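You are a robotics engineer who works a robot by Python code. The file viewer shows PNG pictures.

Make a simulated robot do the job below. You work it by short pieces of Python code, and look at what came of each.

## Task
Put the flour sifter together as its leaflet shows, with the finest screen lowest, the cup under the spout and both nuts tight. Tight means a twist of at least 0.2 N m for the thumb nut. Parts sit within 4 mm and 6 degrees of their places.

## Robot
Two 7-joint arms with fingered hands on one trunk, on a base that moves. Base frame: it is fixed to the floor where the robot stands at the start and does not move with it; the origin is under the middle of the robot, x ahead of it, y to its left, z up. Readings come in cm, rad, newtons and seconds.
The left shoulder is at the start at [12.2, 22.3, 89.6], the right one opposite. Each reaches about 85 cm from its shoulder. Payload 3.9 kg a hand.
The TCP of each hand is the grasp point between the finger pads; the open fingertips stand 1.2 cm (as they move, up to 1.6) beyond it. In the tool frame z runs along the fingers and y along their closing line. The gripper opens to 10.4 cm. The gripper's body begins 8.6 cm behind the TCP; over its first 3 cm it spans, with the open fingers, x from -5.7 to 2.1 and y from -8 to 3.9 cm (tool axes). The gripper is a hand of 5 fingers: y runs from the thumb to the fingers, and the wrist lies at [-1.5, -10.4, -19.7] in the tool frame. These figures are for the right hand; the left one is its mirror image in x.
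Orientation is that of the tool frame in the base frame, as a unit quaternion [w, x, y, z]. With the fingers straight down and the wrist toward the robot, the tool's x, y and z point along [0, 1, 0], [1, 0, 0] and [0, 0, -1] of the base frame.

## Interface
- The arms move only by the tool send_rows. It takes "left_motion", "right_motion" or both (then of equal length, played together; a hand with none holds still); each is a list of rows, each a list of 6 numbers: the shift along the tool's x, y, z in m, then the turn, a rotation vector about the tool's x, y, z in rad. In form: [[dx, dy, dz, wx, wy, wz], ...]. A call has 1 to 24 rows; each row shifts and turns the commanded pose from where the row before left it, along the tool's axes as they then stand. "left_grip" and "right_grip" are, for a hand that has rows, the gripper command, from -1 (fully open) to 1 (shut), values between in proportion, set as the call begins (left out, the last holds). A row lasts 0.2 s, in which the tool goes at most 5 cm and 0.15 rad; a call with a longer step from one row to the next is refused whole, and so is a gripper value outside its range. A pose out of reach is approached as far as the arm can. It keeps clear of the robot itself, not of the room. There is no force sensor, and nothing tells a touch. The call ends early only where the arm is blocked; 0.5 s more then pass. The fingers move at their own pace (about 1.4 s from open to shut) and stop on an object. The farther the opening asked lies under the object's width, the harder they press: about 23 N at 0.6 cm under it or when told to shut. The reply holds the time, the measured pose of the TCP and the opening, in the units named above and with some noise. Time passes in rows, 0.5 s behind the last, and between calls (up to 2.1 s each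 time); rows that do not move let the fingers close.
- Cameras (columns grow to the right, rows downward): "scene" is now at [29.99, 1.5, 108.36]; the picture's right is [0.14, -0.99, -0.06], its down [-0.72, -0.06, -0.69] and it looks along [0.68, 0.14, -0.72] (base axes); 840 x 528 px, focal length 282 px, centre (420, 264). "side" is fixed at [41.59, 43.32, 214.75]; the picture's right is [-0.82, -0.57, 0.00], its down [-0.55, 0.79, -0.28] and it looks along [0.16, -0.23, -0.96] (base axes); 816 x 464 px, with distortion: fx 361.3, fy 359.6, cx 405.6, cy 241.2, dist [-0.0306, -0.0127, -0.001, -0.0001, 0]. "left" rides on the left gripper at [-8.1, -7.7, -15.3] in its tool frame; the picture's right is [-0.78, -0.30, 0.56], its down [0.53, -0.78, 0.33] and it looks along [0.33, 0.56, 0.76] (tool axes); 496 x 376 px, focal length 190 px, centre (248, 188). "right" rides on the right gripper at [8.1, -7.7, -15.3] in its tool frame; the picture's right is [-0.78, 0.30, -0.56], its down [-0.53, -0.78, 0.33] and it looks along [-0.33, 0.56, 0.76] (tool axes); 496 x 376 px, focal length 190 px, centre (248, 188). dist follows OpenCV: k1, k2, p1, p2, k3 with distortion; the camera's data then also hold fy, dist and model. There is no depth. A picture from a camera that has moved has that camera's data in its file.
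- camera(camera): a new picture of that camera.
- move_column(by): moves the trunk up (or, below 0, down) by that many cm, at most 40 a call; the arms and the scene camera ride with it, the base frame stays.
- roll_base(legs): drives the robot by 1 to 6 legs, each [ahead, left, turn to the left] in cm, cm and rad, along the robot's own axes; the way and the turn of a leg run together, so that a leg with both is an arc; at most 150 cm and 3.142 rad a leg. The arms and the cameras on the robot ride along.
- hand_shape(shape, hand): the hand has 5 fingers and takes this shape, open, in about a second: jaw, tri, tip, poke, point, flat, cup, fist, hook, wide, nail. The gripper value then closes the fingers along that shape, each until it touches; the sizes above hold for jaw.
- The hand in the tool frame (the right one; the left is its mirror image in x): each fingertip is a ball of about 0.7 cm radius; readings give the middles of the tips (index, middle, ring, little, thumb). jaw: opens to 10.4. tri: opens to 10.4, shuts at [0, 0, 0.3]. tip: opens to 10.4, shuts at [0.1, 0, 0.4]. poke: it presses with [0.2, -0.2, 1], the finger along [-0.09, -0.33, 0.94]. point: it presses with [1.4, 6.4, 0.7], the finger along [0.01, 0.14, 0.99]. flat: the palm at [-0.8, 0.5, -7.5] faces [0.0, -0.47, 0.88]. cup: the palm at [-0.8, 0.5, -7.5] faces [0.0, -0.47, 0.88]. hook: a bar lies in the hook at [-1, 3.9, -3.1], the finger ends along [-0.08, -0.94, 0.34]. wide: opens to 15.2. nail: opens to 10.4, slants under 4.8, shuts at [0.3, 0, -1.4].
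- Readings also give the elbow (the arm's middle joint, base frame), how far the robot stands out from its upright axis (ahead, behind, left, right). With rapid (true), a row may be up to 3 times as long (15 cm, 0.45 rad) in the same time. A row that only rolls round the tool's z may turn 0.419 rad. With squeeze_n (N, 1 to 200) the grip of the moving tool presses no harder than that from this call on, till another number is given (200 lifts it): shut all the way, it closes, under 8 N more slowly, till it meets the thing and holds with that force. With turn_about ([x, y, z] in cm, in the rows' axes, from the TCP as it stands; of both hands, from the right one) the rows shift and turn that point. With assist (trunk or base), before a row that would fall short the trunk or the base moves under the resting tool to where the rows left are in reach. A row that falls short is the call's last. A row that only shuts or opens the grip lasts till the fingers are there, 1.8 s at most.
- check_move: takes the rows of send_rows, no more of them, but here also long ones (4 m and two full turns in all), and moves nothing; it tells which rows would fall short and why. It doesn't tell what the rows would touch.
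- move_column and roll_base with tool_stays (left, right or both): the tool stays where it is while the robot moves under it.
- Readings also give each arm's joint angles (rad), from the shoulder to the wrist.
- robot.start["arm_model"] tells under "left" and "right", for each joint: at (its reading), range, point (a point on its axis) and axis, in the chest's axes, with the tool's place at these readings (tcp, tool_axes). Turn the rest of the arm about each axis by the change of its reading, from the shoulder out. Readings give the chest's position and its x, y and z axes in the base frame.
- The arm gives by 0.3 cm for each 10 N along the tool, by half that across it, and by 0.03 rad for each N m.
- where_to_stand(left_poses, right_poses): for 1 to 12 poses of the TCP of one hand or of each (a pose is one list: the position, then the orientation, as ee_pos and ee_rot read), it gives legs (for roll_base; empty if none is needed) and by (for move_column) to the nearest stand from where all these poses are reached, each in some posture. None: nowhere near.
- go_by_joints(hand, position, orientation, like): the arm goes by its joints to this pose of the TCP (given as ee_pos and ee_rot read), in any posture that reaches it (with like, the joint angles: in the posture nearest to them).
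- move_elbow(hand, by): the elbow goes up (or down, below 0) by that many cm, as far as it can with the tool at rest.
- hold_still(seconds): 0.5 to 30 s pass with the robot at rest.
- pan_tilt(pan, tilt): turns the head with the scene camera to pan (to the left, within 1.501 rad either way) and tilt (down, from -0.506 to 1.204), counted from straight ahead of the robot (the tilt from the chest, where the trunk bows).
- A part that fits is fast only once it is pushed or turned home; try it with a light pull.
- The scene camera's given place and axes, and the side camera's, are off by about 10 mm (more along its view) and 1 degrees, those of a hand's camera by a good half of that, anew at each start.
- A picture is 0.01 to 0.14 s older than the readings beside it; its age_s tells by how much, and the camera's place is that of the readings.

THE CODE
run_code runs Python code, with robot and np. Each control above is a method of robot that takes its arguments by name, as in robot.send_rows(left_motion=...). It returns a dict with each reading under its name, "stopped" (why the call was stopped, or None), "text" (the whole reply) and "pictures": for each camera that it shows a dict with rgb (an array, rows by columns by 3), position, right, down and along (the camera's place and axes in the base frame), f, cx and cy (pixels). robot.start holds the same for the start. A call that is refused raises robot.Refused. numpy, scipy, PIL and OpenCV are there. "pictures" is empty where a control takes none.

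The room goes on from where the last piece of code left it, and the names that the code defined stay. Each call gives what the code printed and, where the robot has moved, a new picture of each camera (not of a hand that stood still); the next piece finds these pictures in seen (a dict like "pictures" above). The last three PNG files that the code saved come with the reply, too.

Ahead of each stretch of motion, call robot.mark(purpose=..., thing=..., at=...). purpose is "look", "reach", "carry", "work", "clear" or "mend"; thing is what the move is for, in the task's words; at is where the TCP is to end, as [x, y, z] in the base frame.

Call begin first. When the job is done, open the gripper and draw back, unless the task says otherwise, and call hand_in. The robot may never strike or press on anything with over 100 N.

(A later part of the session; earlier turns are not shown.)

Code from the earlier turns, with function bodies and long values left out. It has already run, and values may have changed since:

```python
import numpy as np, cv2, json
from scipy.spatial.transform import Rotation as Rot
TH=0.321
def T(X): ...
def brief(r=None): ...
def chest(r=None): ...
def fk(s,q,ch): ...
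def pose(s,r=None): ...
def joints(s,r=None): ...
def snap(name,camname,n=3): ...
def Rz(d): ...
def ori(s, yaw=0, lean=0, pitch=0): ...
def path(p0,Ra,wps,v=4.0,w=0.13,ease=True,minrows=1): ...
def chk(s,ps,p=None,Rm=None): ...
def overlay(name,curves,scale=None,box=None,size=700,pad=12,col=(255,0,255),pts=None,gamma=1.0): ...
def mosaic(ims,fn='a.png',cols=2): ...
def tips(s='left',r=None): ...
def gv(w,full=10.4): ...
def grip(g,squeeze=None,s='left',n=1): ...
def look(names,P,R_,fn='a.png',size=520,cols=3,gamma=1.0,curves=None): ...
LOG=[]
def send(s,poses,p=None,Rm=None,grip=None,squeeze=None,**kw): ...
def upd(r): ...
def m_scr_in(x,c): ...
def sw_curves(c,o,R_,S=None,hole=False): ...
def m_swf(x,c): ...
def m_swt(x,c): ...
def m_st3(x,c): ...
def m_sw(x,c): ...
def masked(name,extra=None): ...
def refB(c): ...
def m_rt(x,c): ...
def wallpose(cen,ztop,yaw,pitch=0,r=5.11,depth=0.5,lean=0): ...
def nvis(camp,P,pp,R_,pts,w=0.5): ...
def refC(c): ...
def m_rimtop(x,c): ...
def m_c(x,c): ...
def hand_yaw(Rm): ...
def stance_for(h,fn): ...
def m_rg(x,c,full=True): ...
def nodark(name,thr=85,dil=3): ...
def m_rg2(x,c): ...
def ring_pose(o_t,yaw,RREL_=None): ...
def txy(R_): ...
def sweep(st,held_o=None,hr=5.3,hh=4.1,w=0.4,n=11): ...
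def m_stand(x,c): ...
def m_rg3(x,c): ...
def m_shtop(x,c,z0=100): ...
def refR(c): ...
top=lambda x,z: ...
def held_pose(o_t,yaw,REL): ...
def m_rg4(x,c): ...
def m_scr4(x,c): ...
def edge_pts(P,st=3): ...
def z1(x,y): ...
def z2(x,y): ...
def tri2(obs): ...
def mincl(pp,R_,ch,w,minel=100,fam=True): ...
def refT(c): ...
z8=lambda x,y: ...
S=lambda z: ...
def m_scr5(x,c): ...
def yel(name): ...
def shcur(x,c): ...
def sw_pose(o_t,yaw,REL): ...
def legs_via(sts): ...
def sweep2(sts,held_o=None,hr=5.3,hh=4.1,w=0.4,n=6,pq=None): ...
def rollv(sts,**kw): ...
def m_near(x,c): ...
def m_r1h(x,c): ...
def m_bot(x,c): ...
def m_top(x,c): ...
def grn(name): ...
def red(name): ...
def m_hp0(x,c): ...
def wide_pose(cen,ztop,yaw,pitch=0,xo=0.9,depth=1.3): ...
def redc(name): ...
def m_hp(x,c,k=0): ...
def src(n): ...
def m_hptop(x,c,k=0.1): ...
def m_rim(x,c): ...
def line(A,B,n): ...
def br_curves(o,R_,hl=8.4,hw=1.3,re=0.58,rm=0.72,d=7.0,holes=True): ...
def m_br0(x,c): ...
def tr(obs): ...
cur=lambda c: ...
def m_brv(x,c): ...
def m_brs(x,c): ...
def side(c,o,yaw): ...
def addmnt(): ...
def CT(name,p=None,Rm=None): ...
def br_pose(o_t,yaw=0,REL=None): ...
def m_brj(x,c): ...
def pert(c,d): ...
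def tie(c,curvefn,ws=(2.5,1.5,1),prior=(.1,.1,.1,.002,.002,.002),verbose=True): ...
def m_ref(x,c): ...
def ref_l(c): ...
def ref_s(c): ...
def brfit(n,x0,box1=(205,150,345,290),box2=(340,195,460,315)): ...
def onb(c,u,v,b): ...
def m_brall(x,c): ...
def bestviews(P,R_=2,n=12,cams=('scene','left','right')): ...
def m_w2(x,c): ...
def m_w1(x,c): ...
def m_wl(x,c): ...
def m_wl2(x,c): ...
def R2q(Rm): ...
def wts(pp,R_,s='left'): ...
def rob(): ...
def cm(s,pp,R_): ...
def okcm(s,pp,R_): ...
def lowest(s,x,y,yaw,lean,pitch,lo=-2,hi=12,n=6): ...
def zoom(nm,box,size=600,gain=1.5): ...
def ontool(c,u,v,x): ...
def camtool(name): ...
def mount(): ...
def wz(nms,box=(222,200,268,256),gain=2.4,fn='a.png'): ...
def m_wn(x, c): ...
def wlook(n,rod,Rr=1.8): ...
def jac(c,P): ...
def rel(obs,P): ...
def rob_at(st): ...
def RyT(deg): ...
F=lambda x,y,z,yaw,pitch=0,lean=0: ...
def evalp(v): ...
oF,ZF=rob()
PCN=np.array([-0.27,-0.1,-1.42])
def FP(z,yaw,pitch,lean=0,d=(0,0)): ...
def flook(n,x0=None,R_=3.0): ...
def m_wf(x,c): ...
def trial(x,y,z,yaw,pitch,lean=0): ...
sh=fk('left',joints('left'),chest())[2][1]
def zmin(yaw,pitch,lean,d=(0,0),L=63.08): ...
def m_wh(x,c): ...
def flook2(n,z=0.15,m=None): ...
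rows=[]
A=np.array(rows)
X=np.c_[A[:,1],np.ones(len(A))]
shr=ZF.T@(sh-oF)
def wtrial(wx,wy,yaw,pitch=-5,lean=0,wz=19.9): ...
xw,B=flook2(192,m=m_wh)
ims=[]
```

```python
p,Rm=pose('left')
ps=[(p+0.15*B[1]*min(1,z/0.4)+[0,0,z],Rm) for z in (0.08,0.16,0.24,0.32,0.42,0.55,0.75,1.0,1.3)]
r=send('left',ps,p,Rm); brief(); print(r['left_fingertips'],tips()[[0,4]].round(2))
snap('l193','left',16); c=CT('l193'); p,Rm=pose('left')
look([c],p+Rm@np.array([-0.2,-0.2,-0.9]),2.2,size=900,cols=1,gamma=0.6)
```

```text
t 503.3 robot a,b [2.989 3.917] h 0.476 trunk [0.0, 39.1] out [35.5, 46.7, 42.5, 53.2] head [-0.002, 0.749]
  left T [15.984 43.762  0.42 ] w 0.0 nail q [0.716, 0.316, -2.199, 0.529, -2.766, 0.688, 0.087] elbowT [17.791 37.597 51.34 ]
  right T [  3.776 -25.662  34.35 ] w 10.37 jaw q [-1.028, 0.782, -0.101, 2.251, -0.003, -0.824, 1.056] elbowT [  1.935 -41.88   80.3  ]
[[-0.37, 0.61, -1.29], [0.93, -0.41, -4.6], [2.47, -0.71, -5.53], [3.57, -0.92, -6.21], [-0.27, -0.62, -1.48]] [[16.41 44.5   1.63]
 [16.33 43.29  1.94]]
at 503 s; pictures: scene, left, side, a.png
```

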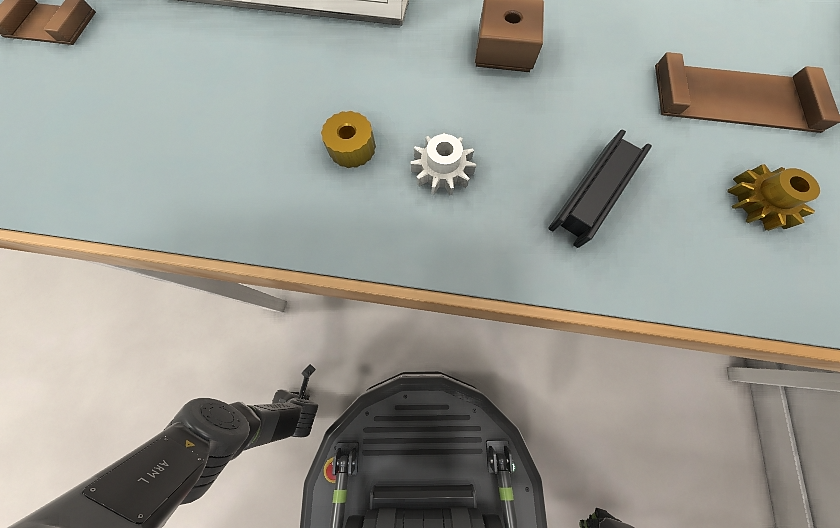

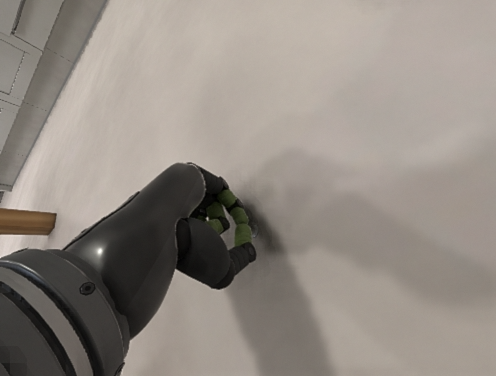

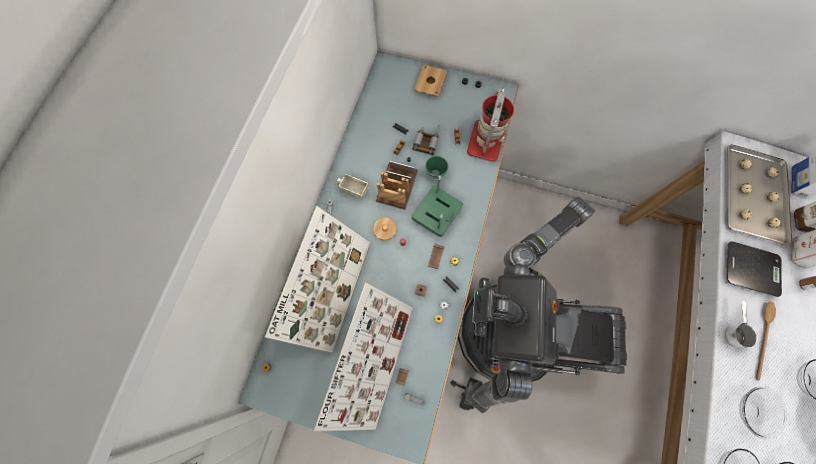

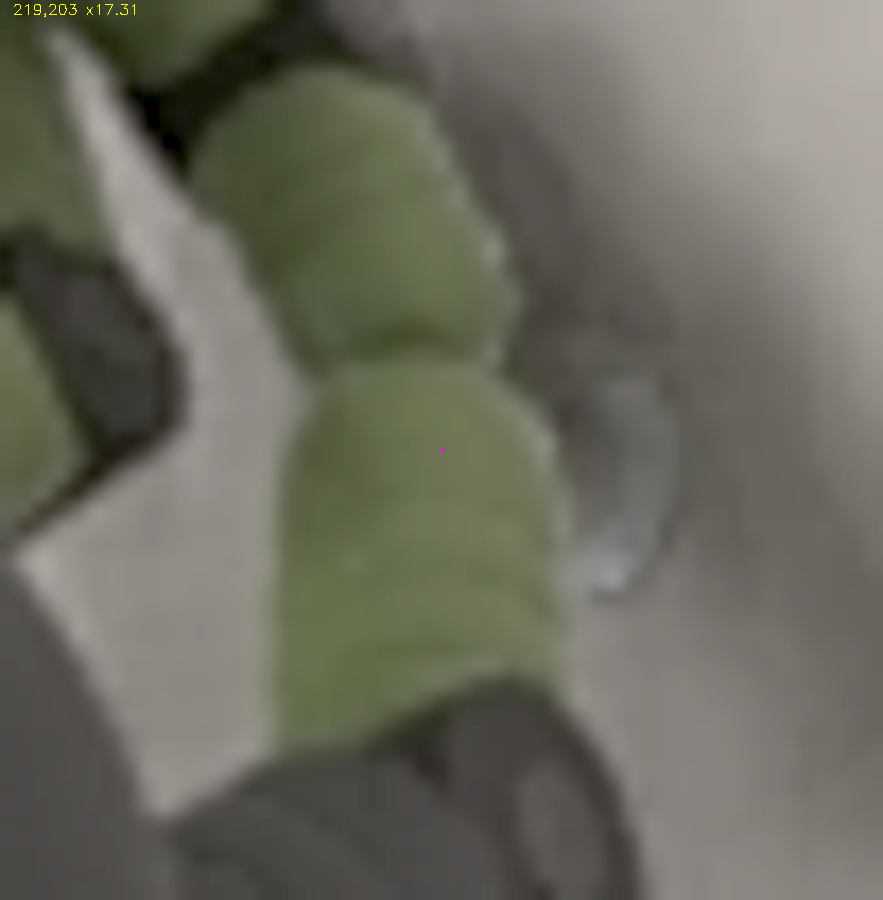

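```python
FW=np.array([16.3,43.7,0.16]); print('washer in robot frame',(ZF.T@(FW-oF)).round(2))
for (x,y) in [(19.3,34.0),(19.3,33.5),(19.3,33.0),(19.3,32.5),(20.3,33.0),(20.3,32.5),(18.3,34),(18.3,33.5)]:
    out=[]
    for yaw,pitch,lean in [(85,-7,-2),(85,-6,-2),(85,-7,0)]:
        R_=ZF@ori('left',yaw,lean,pitch); pp=oF+ZF@np.array([x,y,0.5])-R_@PCN; w=pp+R_@np.array([1.49,-10.44,-19.72]); h=np.linalg.norm((w-sh)[:2])
        t=cm('left',pp,R_).split('\n')[0]
        out.append(('ok' if 'in reach' in t[:30] else t[t.find('short by'):t.find('short by')+15],round(h,1),round(0.5+sh[2]-np.sqrt(63.08**2-h*h)-w[2]+0.11,2)))
    print(x,y,out)
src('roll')
```

```text
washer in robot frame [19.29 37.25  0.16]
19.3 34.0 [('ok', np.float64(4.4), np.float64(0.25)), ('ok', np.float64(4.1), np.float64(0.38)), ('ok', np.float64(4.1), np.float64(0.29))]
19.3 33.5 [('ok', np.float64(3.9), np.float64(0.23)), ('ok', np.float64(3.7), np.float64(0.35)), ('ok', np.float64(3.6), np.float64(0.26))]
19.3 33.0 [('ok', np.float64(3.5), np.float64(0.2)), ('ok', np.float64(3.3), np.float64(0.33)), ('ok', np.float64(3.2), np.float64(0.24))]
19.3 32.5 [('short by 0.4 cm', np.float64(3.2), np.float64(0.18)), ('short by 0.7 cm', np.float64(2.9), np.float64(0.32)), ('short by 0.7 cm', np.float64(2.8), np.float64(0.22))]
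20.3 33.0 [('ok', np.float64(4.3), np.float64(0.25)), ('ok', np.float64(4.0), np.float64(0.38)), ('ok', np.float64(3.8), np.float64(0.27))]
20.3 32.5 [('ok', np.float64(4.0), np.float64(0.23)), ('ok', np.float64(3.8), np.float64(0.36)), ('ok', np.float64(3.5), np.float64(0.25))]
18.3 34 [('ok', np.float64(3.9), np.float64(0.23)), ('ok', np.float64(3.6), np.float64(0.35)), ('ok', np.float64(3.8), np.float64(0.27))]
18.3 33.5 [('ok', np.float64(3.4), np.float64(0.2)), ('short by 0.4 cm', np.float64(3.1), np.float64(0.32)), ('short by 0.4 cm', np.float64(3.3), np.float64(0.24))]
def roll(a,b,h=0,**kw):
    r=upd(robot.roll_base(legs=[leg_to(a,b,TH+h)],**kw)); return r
at 503 s; pictures: scene, side
```

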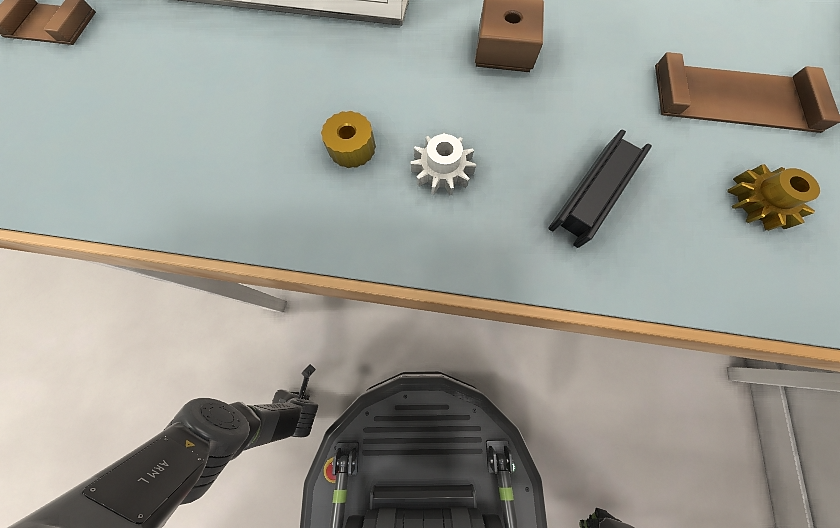

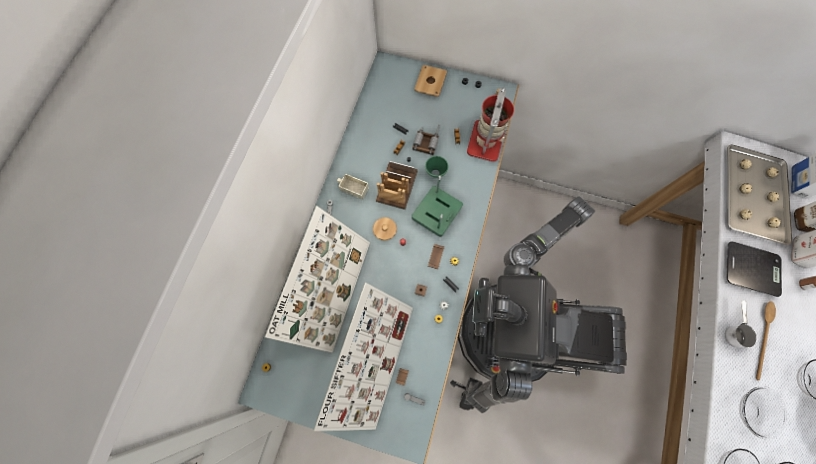

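```python
r=upd(robot.roll_base(legs=[[-0.1,3.8,0]])); brief()
oF=np.r_[T(np.r_[r['robot x, y, heading'][:2],0])[:2],0]; ZF=Rz(np.degrees(r['robot x, y, heading'][2]-TH)); xv,yv=ZF[:,0],ZF[:,1]
sh=fk('left',joints('left'),chest())[2][1]
print('washer in robot frame',(ZF.T@(FW-oF)).round(2))
pp,R_=FP(1.55,85,-7,-2,d=(-0.15*yv)[:2])
ps=path(*pose('left'),[(pp,R_)],v=1.2); ps+=[ps[-1]]
t=chk('left',ps); print(t)
if 'short' not in t:
    r=send('left',ps,grip=gv(1.75)); brief(); print(r['left_fingertips'])
    xw,B=flook2(194)
```

```text
t 504.5 robot a,b [2.461 7.781] h 0.477 trunk [-0.1, 39.1] out [35.5, 46.7, 42.5, 53.2] head [-0.002, 0.749]
  left T [15.342 47.569  0.45 ] w 0.0 nail q [0.716, 0.316, -2.199, 0.529, -2.765, 0.688, 0.087] elbowT [17.068 41.094 51.14 ]
  right T [  3.109 -21.931  34.52 ] w 10.37 jaw q [-1.028, 0.782, -0.103, 2.251, -0.003, -0.824, 1.056] elbowT [  1.253 -38.544  80.25 ]
washer in robot frame [19.25 33.33  0.16]
every row is in reach
t 505.7 robot a,b [2.454 7.794] h 0.477 trunk [-0.1, 39.1] out [35.5, 46.7, 39.3, 53.2] head [-0.002, 0.749]
  left T [16.044 43.405 -0.01 ] w 1.83 nail q [0.723, 0.274, -2.166, 0.559, -2.733, 0.726, 0.094] elbowT [17.41  39.905 51.23 ]
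  right T [  3.1   -21.928  34.51 ] w 10.37 jaw q [-1.028, 0.782, -0.103, 2.251, -0.003, -0.824, 1.056] elbowT [  1.651 -38.139  80.41 ]
[[-0.26, 1.57, -1.37], [0.88, -0.37, -4.62], [2.48, -0.69, -5.57], [3.59, -0.81, -6.15], [-0.2, -1.69, -1.5]]
fit [16.34  43.538  0.15  -0.    -0.   ] +- [0.009 0.01  0.001 0.01  0.01 ] res ['0.14/45']
tips z [1.14 1.68] index-washer [0.01 1.62 0.99] thumb-washer [-0.05 -1.6   1.53] pitch -7.2
at 506 s; pictures: scene, right, left, side, a.png
```

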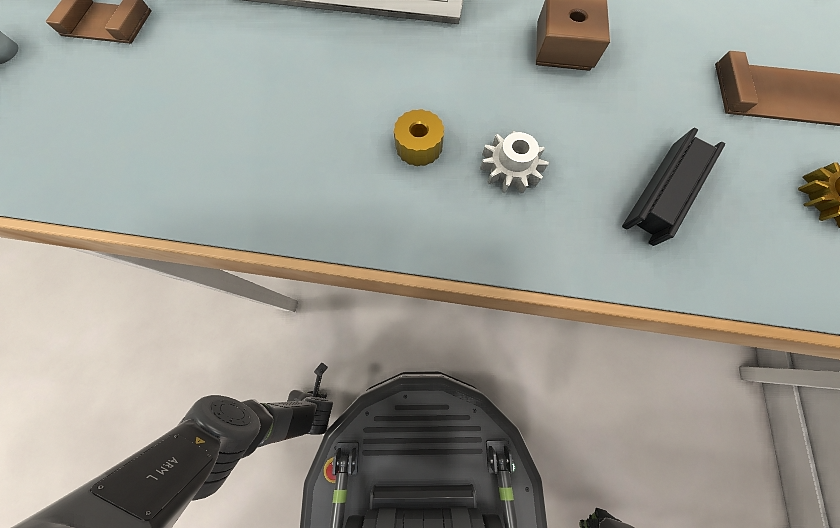

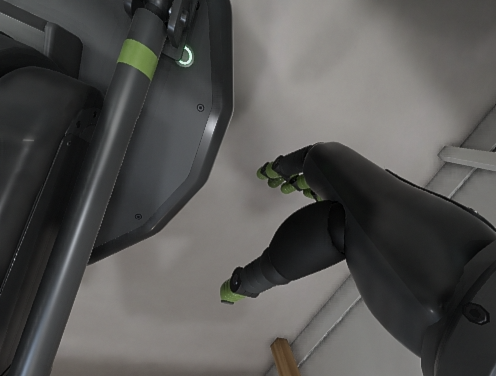

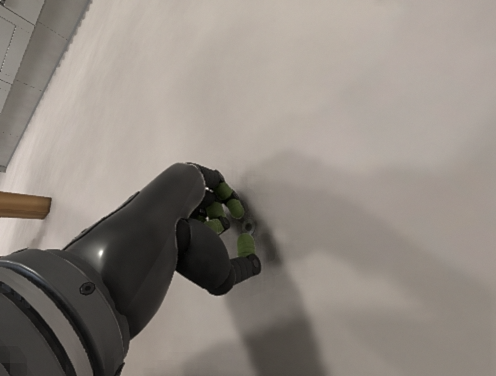

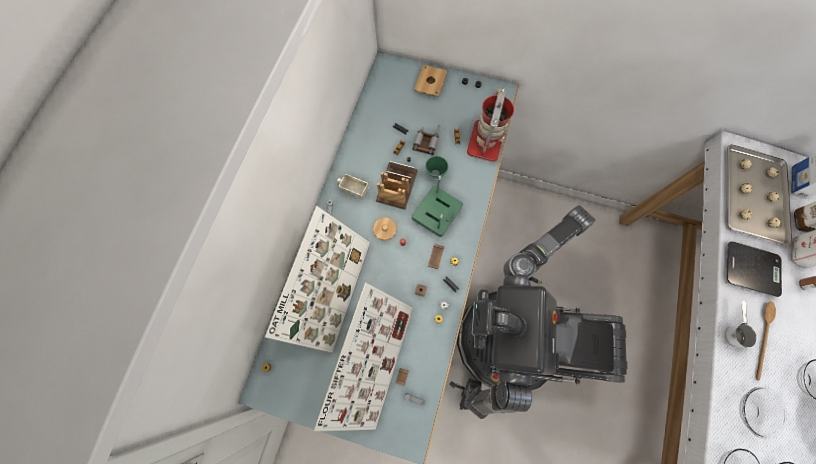

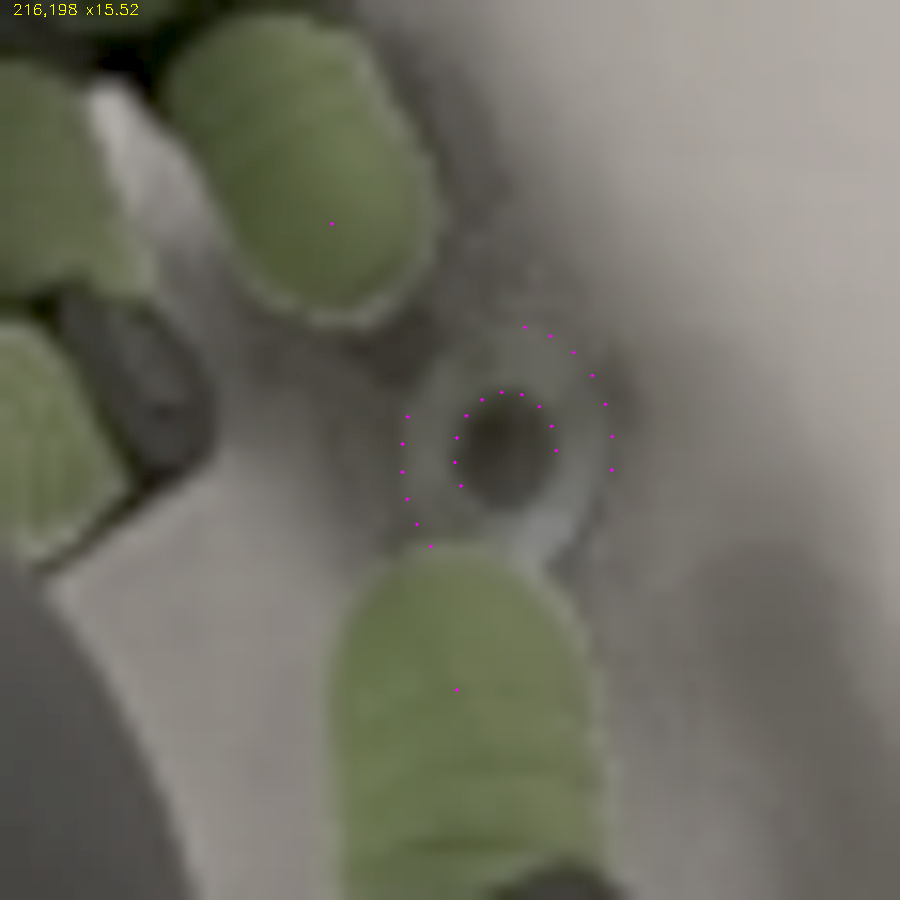

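```python
p,Rm=pose('left')
p1=p-0.25*B[1]+0.05*B[0]+[0,0,-0.38]
p2=p1+0.25*B[1]+[0,0,-0.87]
ps=[(p+(p1-p)*[0.8,0.8,0.4],Rm),(p1,Rm),(p1+(p2-p1)*0.35,Rm),(p1+(p2-p1)*0.7,Rm),(p2,Rm),(p2,Rm)]
t=chk('left',ps); print(t)
if 'short' not in t:
    r=send('left',ps,p,Rm); brief(); print(r['left_fingertips'],'cmd',p2.round(2),r['chest axes'][1])
    FW=np.r_[xw[:2],0.16]; xw,B=flook2(195)
```

```text
every row is in reach
t 507.4 robot a,b [2.451 7.784] h 0.477 trunk [-0.1, 39.1] out [35.4, 46.7, 39.4, 53.3] head [-0.002, 0.749]
  left T [15.978 43.712 -0.85 ] w 1.79 nail q [0.651, 0.171, -2.143, 0.309, -2.676, 0.637, 0.016] elbowT [16.04  36.514 50.33 ]
  right T [  3.065 -21.906  34.55 ] w 10.37 jaw q [-1.026, 0.78, -0.105, 2.251, -0.003, -0.826, 1.056] elbowT [  1.151 -38.342  80.29 ]
[[-0.33, 1.31, -1.7], [0.88, -0.37, -4.62], [2.48, -0.69, -5.57], [3.59, -0.81, -6.15], [-0.2, -1.69, -1.5]] cmd [16.09 43.41 -1.26] [-0.4576, 0.8891, 0.0022]
fit [16.268 43.578  0.15   0.     0.   ] +- [0.008 0.01  0.001 0.01  0.01 ] res ['0.16/46']
tips z [0.69 0.81] index-washer [0.11 1.63 0.54] thumb-washer [-0.03 -1.37  0.66] pitch -5.9
at 507 s; pictures: scene, left, side, a.png
```

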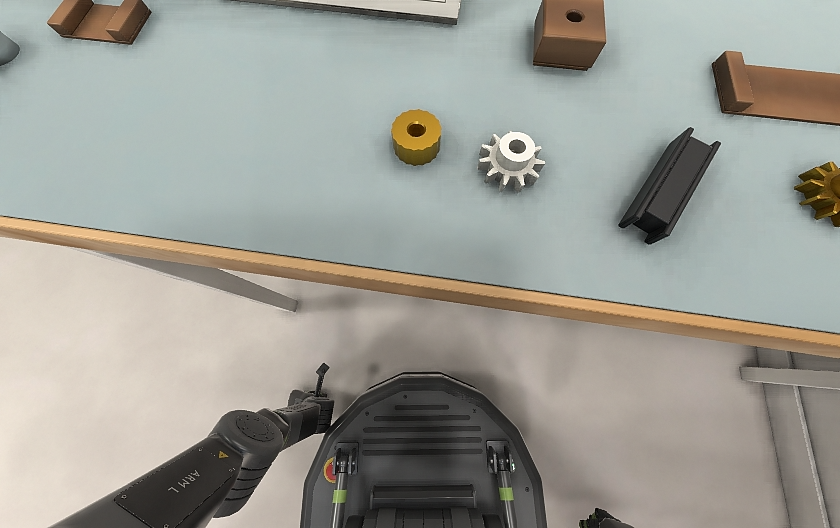

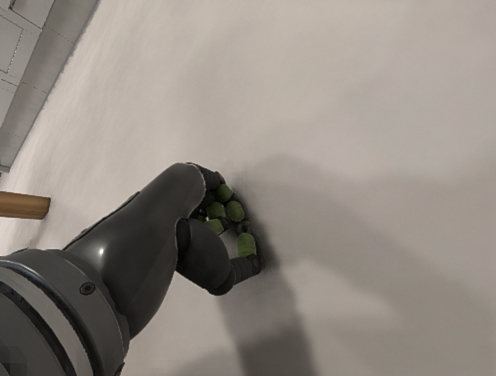

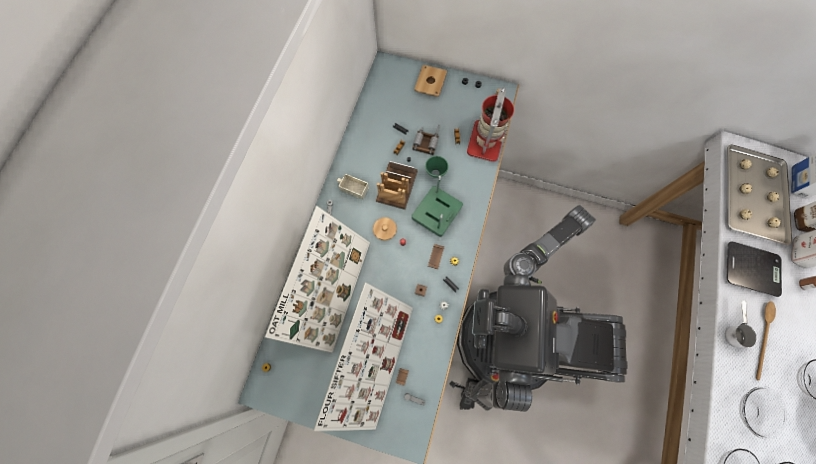

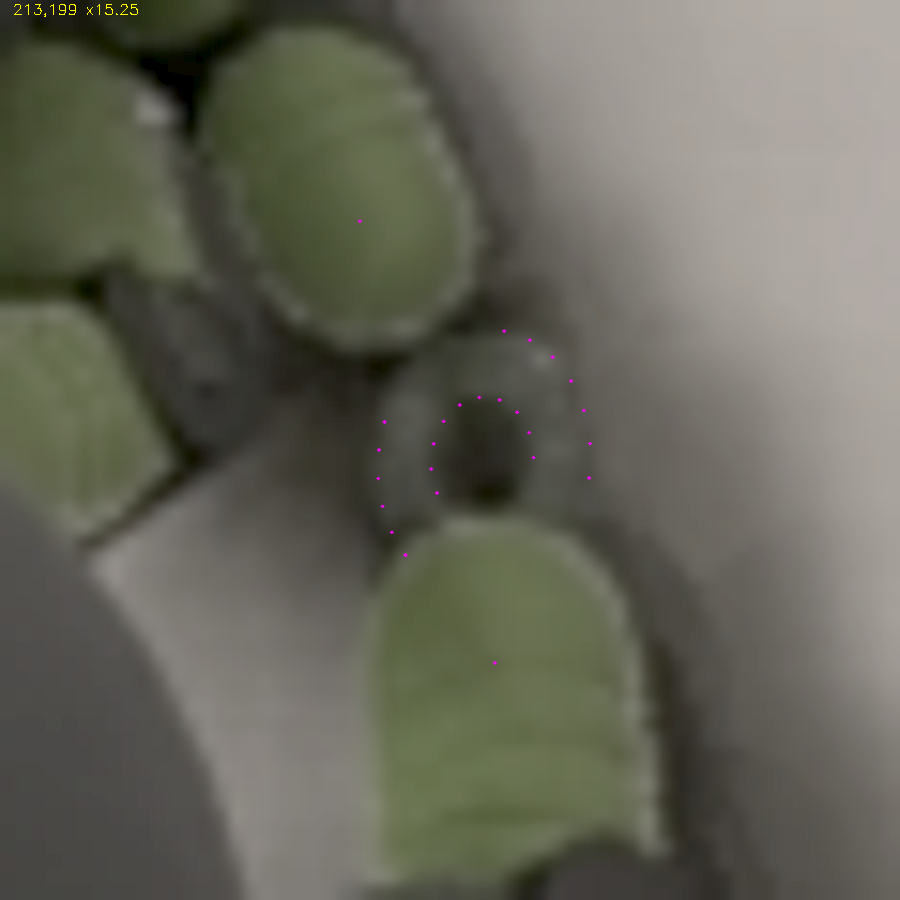

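```python
p,Rm=pose('left')
ps=[(p+0.03*B[1]+[0,0,-0.12],Rm),(p+0.06*B[1]+[0,0,-0.22],Rm)]
t=chk('left',ps); print(t)
if 'short' not in t:
    r=send('left',ps,p,Rm); print(r['stopped'],r['left_fingertips'],tips()[[0,4]].round(2),joints('left').round(2),r['chest axes'][1])
    if not r['stopped']:
        r=grip(1,squeeze=4,n=2); brief()
        FW=np.r_[xw[:2]+0.35*B[1][:2],0.16]; xw,B=flook2(196,m=m_wh)
        mosaic([overlay(CT(n),[np.array([[0,0,0.],[0,0,0]])],box=(227,211,259,243),size=800,gamma=0.6) for n in ('l196','l169')],'b.png',2)
```

```text
every row is in reach
None [[-0.47, 1.13, -1.68], [0.88, -0.37, -4.62], [2.48, -0.69, -5.57], [3.59, -0.81, -6.15], [-0.2, -1.69, -1.5]] [[16.47 45.15  0.71]
 [16.4  42.31  0.79]] [ 0.62  0.13 -2.13  0.21 -2.66  0.6  -0.02] [-0.4576, 0.8891, 0.0035]
width 1.26 [[-0.46, 0.71, -1.69], [0.88, -0.37, -4.62], [2.48, -0.69, -5.57], [3.59, -0.81, -6.15], [-0.17, -1.54, -1.58]]
t 509.2 robot a,b [2.454 7.794] h 0.477 trunk [-0.1, 39.1] out [35.4, 46.8, 39.5, 53.4] head [-0.002, 0.749]
  left T [15.99  44.192 -1.02 ] w 1.26 nail q [0.625, 0.136, -2.131, 0.211, -2.649, 0.599, -0.023] elbowT [15.608 34.961 50.1  ]
  right T [  3.068 -21.896  34.55 ] w 10.37 jaw q [-1.026, 0.78, -0.103, 2.253, -0.005, -0.827, 1.056] elbowT [  1.151 -38.342  80.29 ]
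fit [16.403 43.955  0.15  -0.    -0.   ] +- [0.009 0.01  0.001 0.01  0.01 ] res ['0.13/41']
tips z [0.58 0.68] index-washer [0.12 1.12 0.43] thumb-washer [-0.17 -1.13  0.53] pitch -5.1
at 509 s; pictures: scene, left, side, a.png, b.png
```

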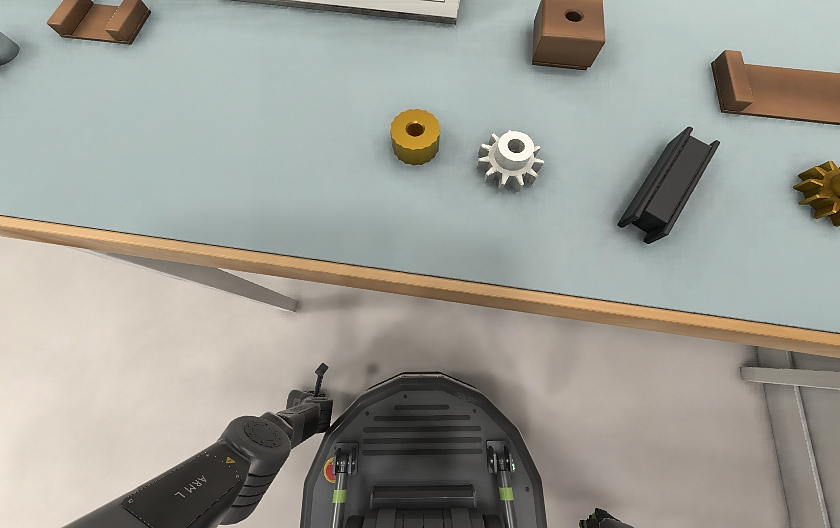

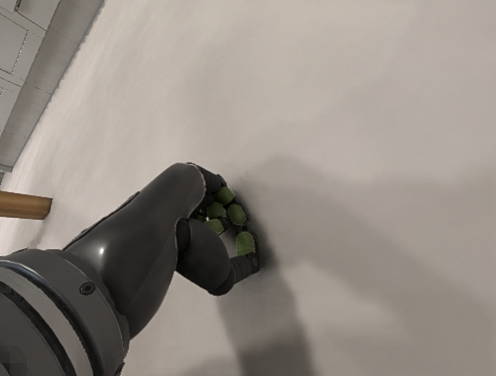

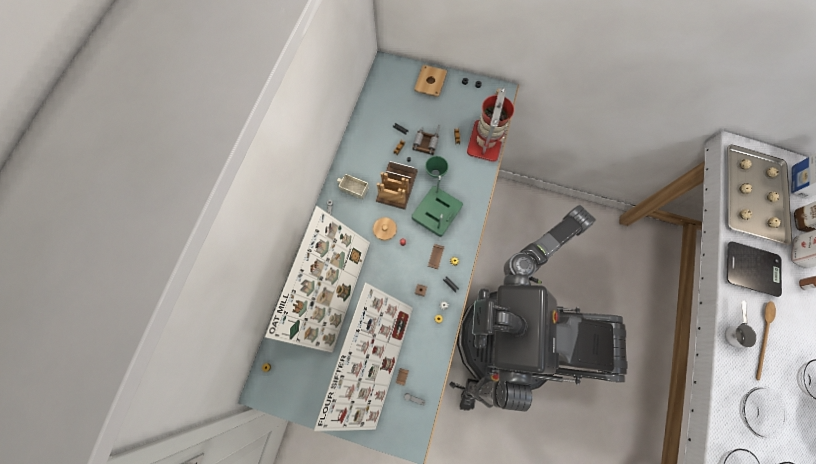

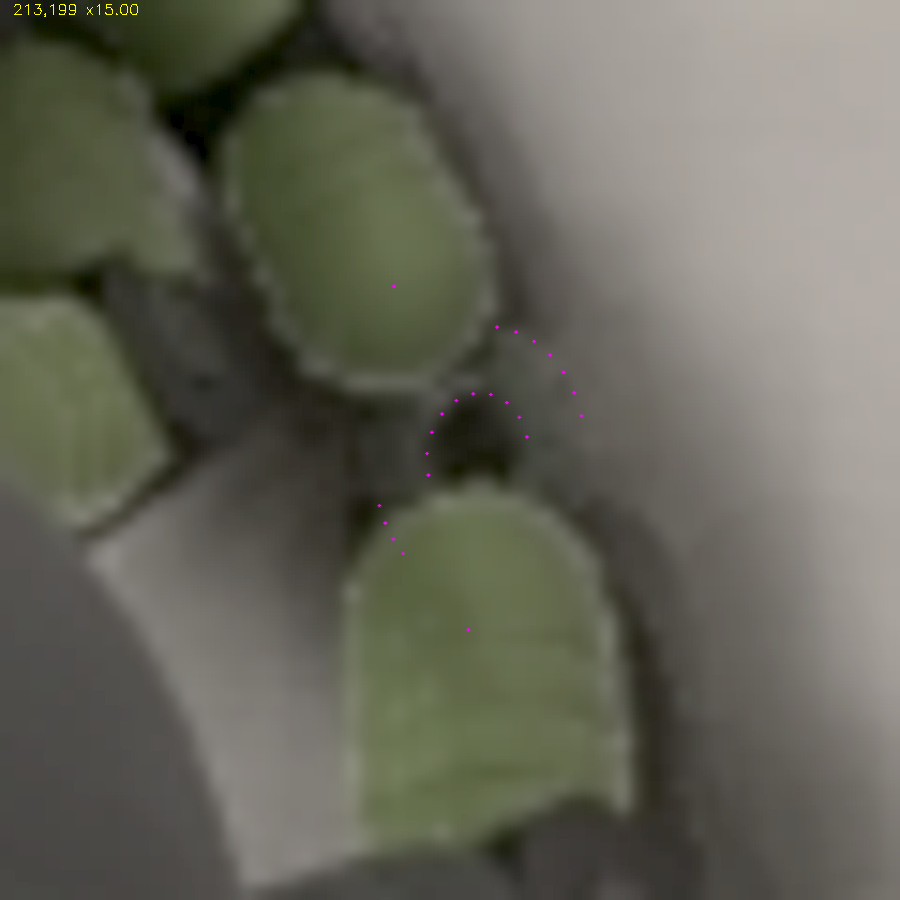

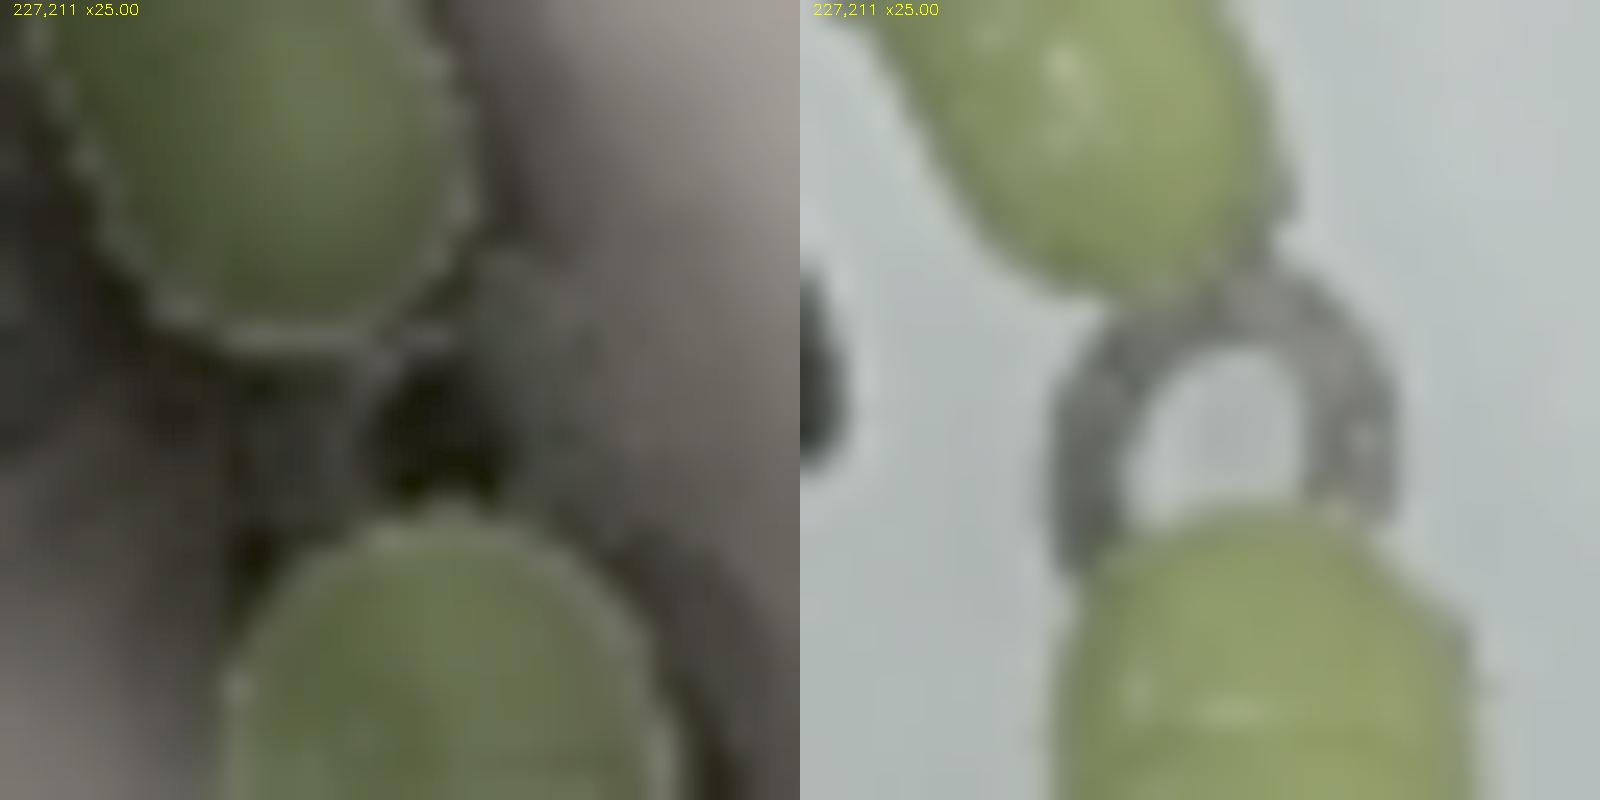

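```python
r=grip(1,squeeze=7,n=2); brief()
FW=np.r_[xw[:2],0.16]; xw,B=flook2(197,m=m_wh)
mosaic([overlay(CT(n),[np.array([[0,0,0.],[0,0,0]])],box=(227,211,259,243),size=800,gamma=0.6) for n in ('l197','l196')],'b.png',2)
```

```text
width 1.18 [[-0.41, 0.58, -1.7], [0.88, -0.37, -4.62], [2.48, -0.69, -5.57], [3.59, -0.81, -6.15], [-0.16, -1.56, -1.51]]
t 510.1 robot a,b [2.454 7.794] h 0.477 trunk [-0.1, 39.1] out [35.3, 46.8, 39.5, 53.4] head [-0.002, 0.749]
  left T [15.996 44.274 -0.91 ] w 1.18 nail q [0.62, 0.129, -2.128, 0.192, -2.644, 0.588, -0.031] elbowT [15.203 34.917 49.87 ]
  right T [  3.062 -21.915  34.55 ] w 10.37 jaw q [-1.026, 0.78, -0.103, 2.253, -0.007, -0.827, 1.056] elbowT [  1.151 -38.342  80.29 ]
fit [16.331 43.975  0.15   0.    -0.   ] +- [0.01  0.012 0.001 0.01  0.01 ] res ['0.29/37']
tips z [0.72 0.73] index-washer [0.15 1.05 0.57] thumb-washer [-0.11 -1.1   0.58] pitch -5.0
at 510 s; pictures: scene, side, a.png, b.png
```

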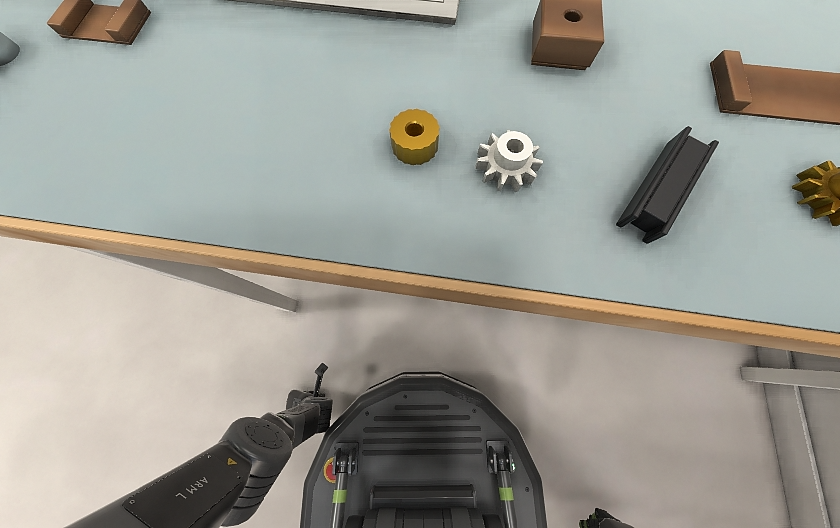

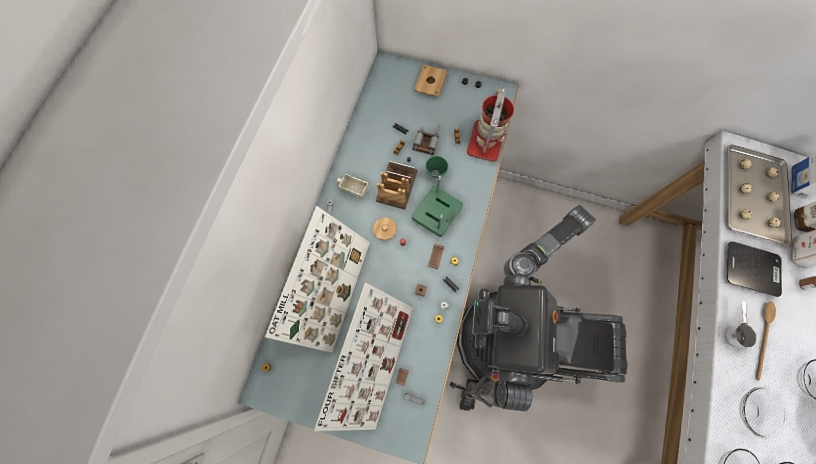

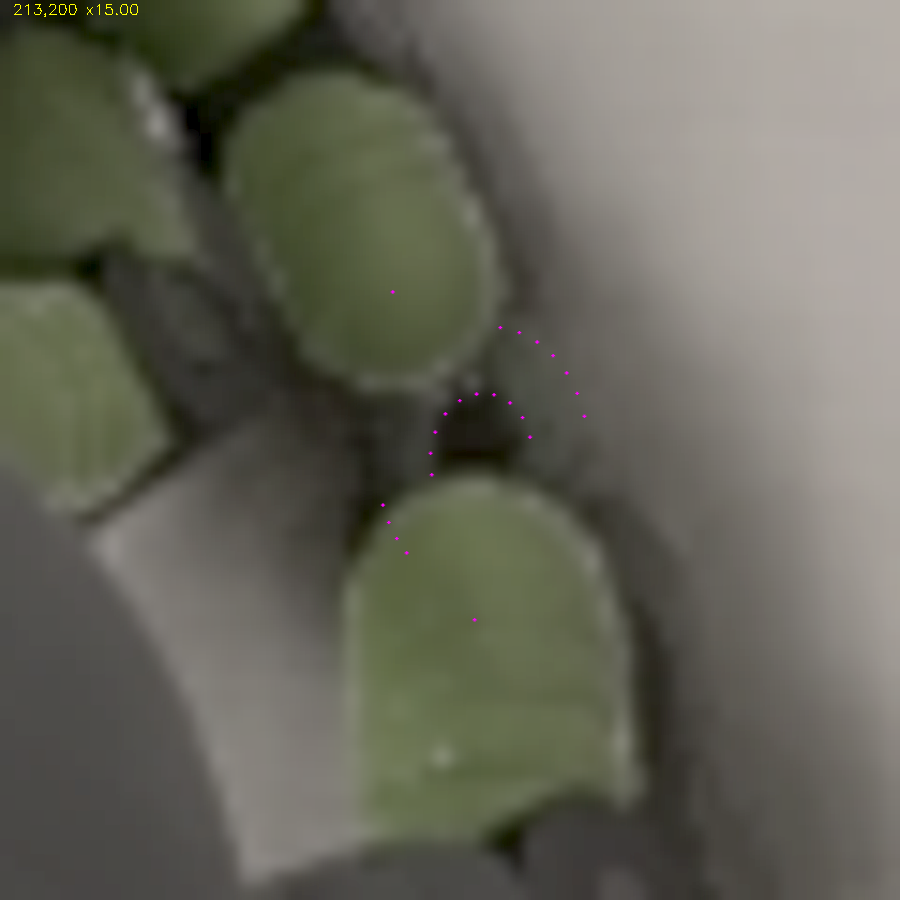

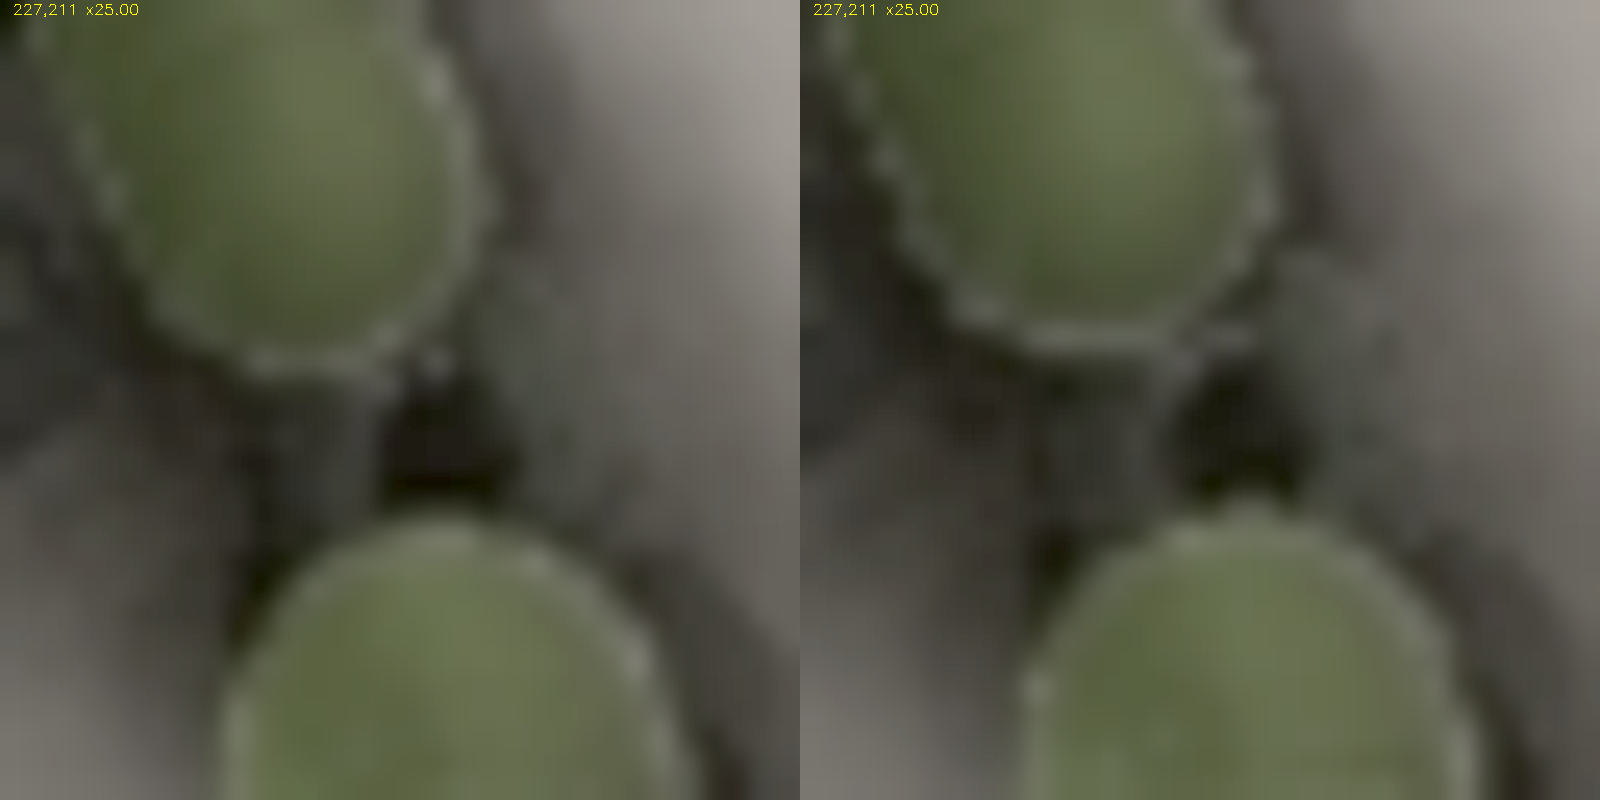

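```python
p,Rm=pose('left')
RX=lambda a:Rot.from_rotvec(np.radians(a)*np.array([1.,0,0])).as_matrix()
n=10; ps=[]
for k in range(1,n+1):
    f=k/n; ps.append((p+f*(0.5*B[1]+np.array([0,0,0.9])),Rm@RX(-2.5*f)))
pe,Rt=ps[-1]
for z in (0.1,0.22,0.4,0.65,1.0): ps.append((pe+[0,0,z],Rt))
t=chk('left',ps); print(t)
if 'short' not in t:
    r=send('left',ps,p,Rm,grip=1,squeeze=3); brief(); print(r['left_fingertips'],tips()[[0,4]].round(2))
    snap('l198','left',16); c=CT('l198'); p,Rm=pose('left')
    look([c],p+Rm@np.array([-0.2,-0.2,-0.9]),2.2,size=900,cols=1,gamma=0.6)
```

```text
every row is in reach
t 513.6 robot a,b [2.454 7.794] h 0.477 trunk [-0.1, 39.1] out [35.5, 46.7, 38.7, 53.2] head [-0.002, 0.749]
  left T [16.063 44.063  0.61 ] w 0.02 nail q [0.724, 0.267, -2.168, 0.565, -2.724, 0.787, 0.096] elbowT [17.565 39.991 51.22 ]
  right T [  3.087 -21.808  34.49 ] w 10.37 jaw q [-1.028, 0.782, -0.101, 2.251, -0.003, -0.824, 1.056] elbowT [  1.268 -38.149  80.31 ]
[[-0.48, 0.38, -1.28], [0.82, -0.34, -5.09], [2.47, -0.72, -6.02], [3.74, -0.82, -6.5], [-0.34, -0.72, -1.48]] [[16.55 44.57  1.84]
 [16.5  43.49  2.13]]
at 514 s; pictures: scene, left, side, a.png
```

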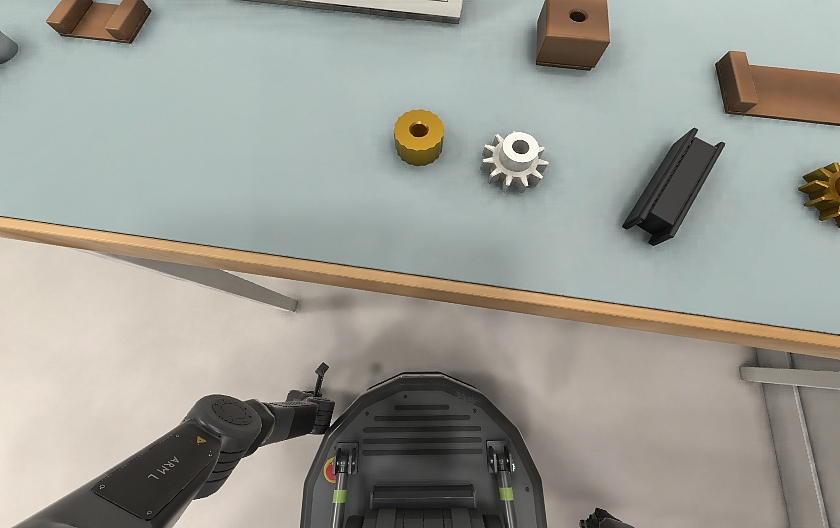

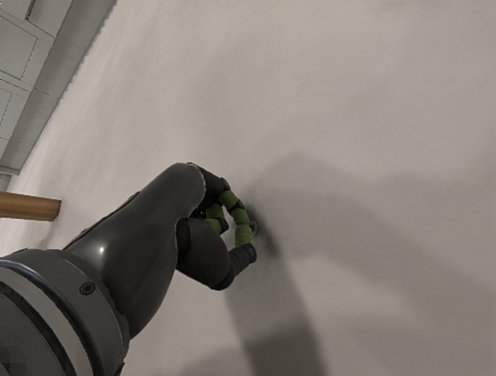

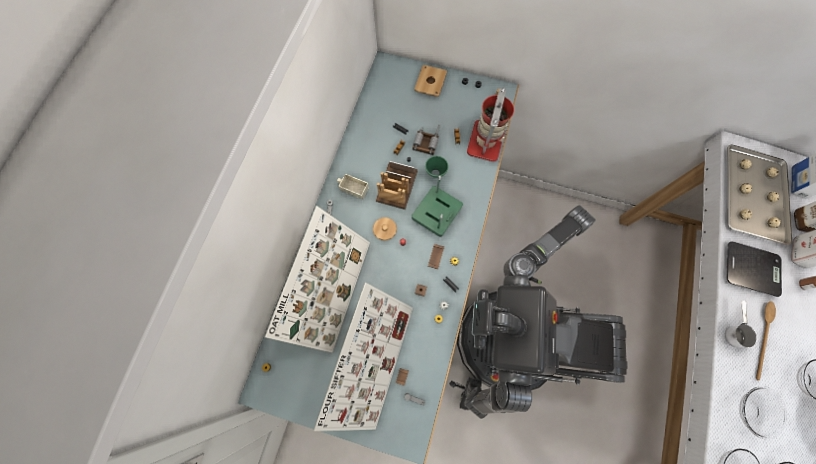

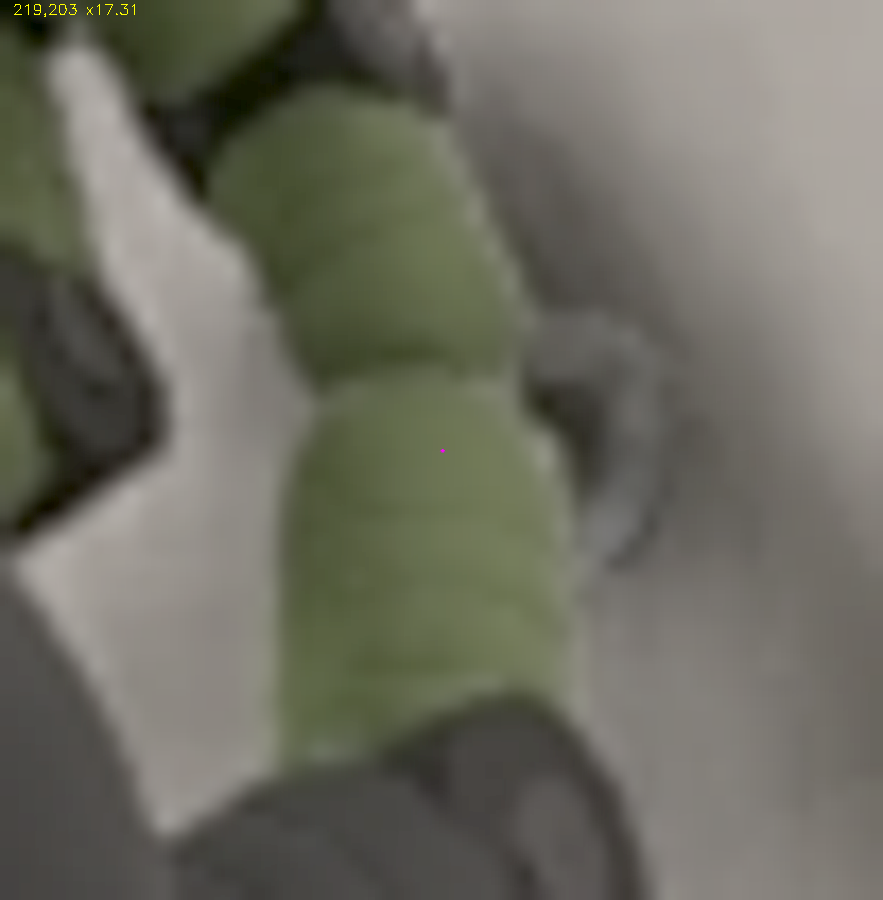

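```python
FW=np.array([16.35,44.05,0.16])
pp,R_=FP(1.35,85,-5.3,-2,d=(-0.1*yv)[:2])
ps=path(*pose('left'),[(pp,R_)],v=0.5); ps+=[ps[-1]]*2
t=chk('left',ps); print(t,zmin(85,-5.3,-2))
if 'short' not in t:
    r=send('left',ps,grip=gv(1.5)); brief(); print(r['left_fingertips'])
    xw,B=flook2(199,z=0.1)
```

```text
every row is in reach 0.6142085903976456
t 514.7 robot a,b [2.454 7.794] h 0.477 trunk [-0.1, 39.1] out [35.5, 46.7, 39.5, 53.2] head [-0.002, 0.749]
  left T [16.136 43.775 -0.26 ] w 1.52 nail q [0.696, 0.232, -2.162, 0.466, -2.712, 0.717, 0.068] elbowT [17.054 38.801 50.55 ]
  right T [  3.087 -21.808  34.49 ] w 10.37 jaw q [-1.028, 0.782, -0.101, 2.251, -0.003, -0.824, 1.056] elbowT [  1.268 -38.149  80.31 ]
[[-0.31, 1.47, -1.34], [0.92, -0.38, -4.75], [2.46, -0.67, -5.45], [3.64, -0.67, -6.15], [-0.25, -1.51, -1.48]]
fit [16.392 43.894  0.1   -0.    -0.   ] +- [0.008 0.012 0.001 0.01  0.01 ] res ['0.21/45']
tips z [0.92 1.35] index-washer [0.09 1.49 0.82] thumb-washer [ 0.04 -1.46  1.25] pitch -5.4
at 515 s; pictures: scene, left, side, a.png
```

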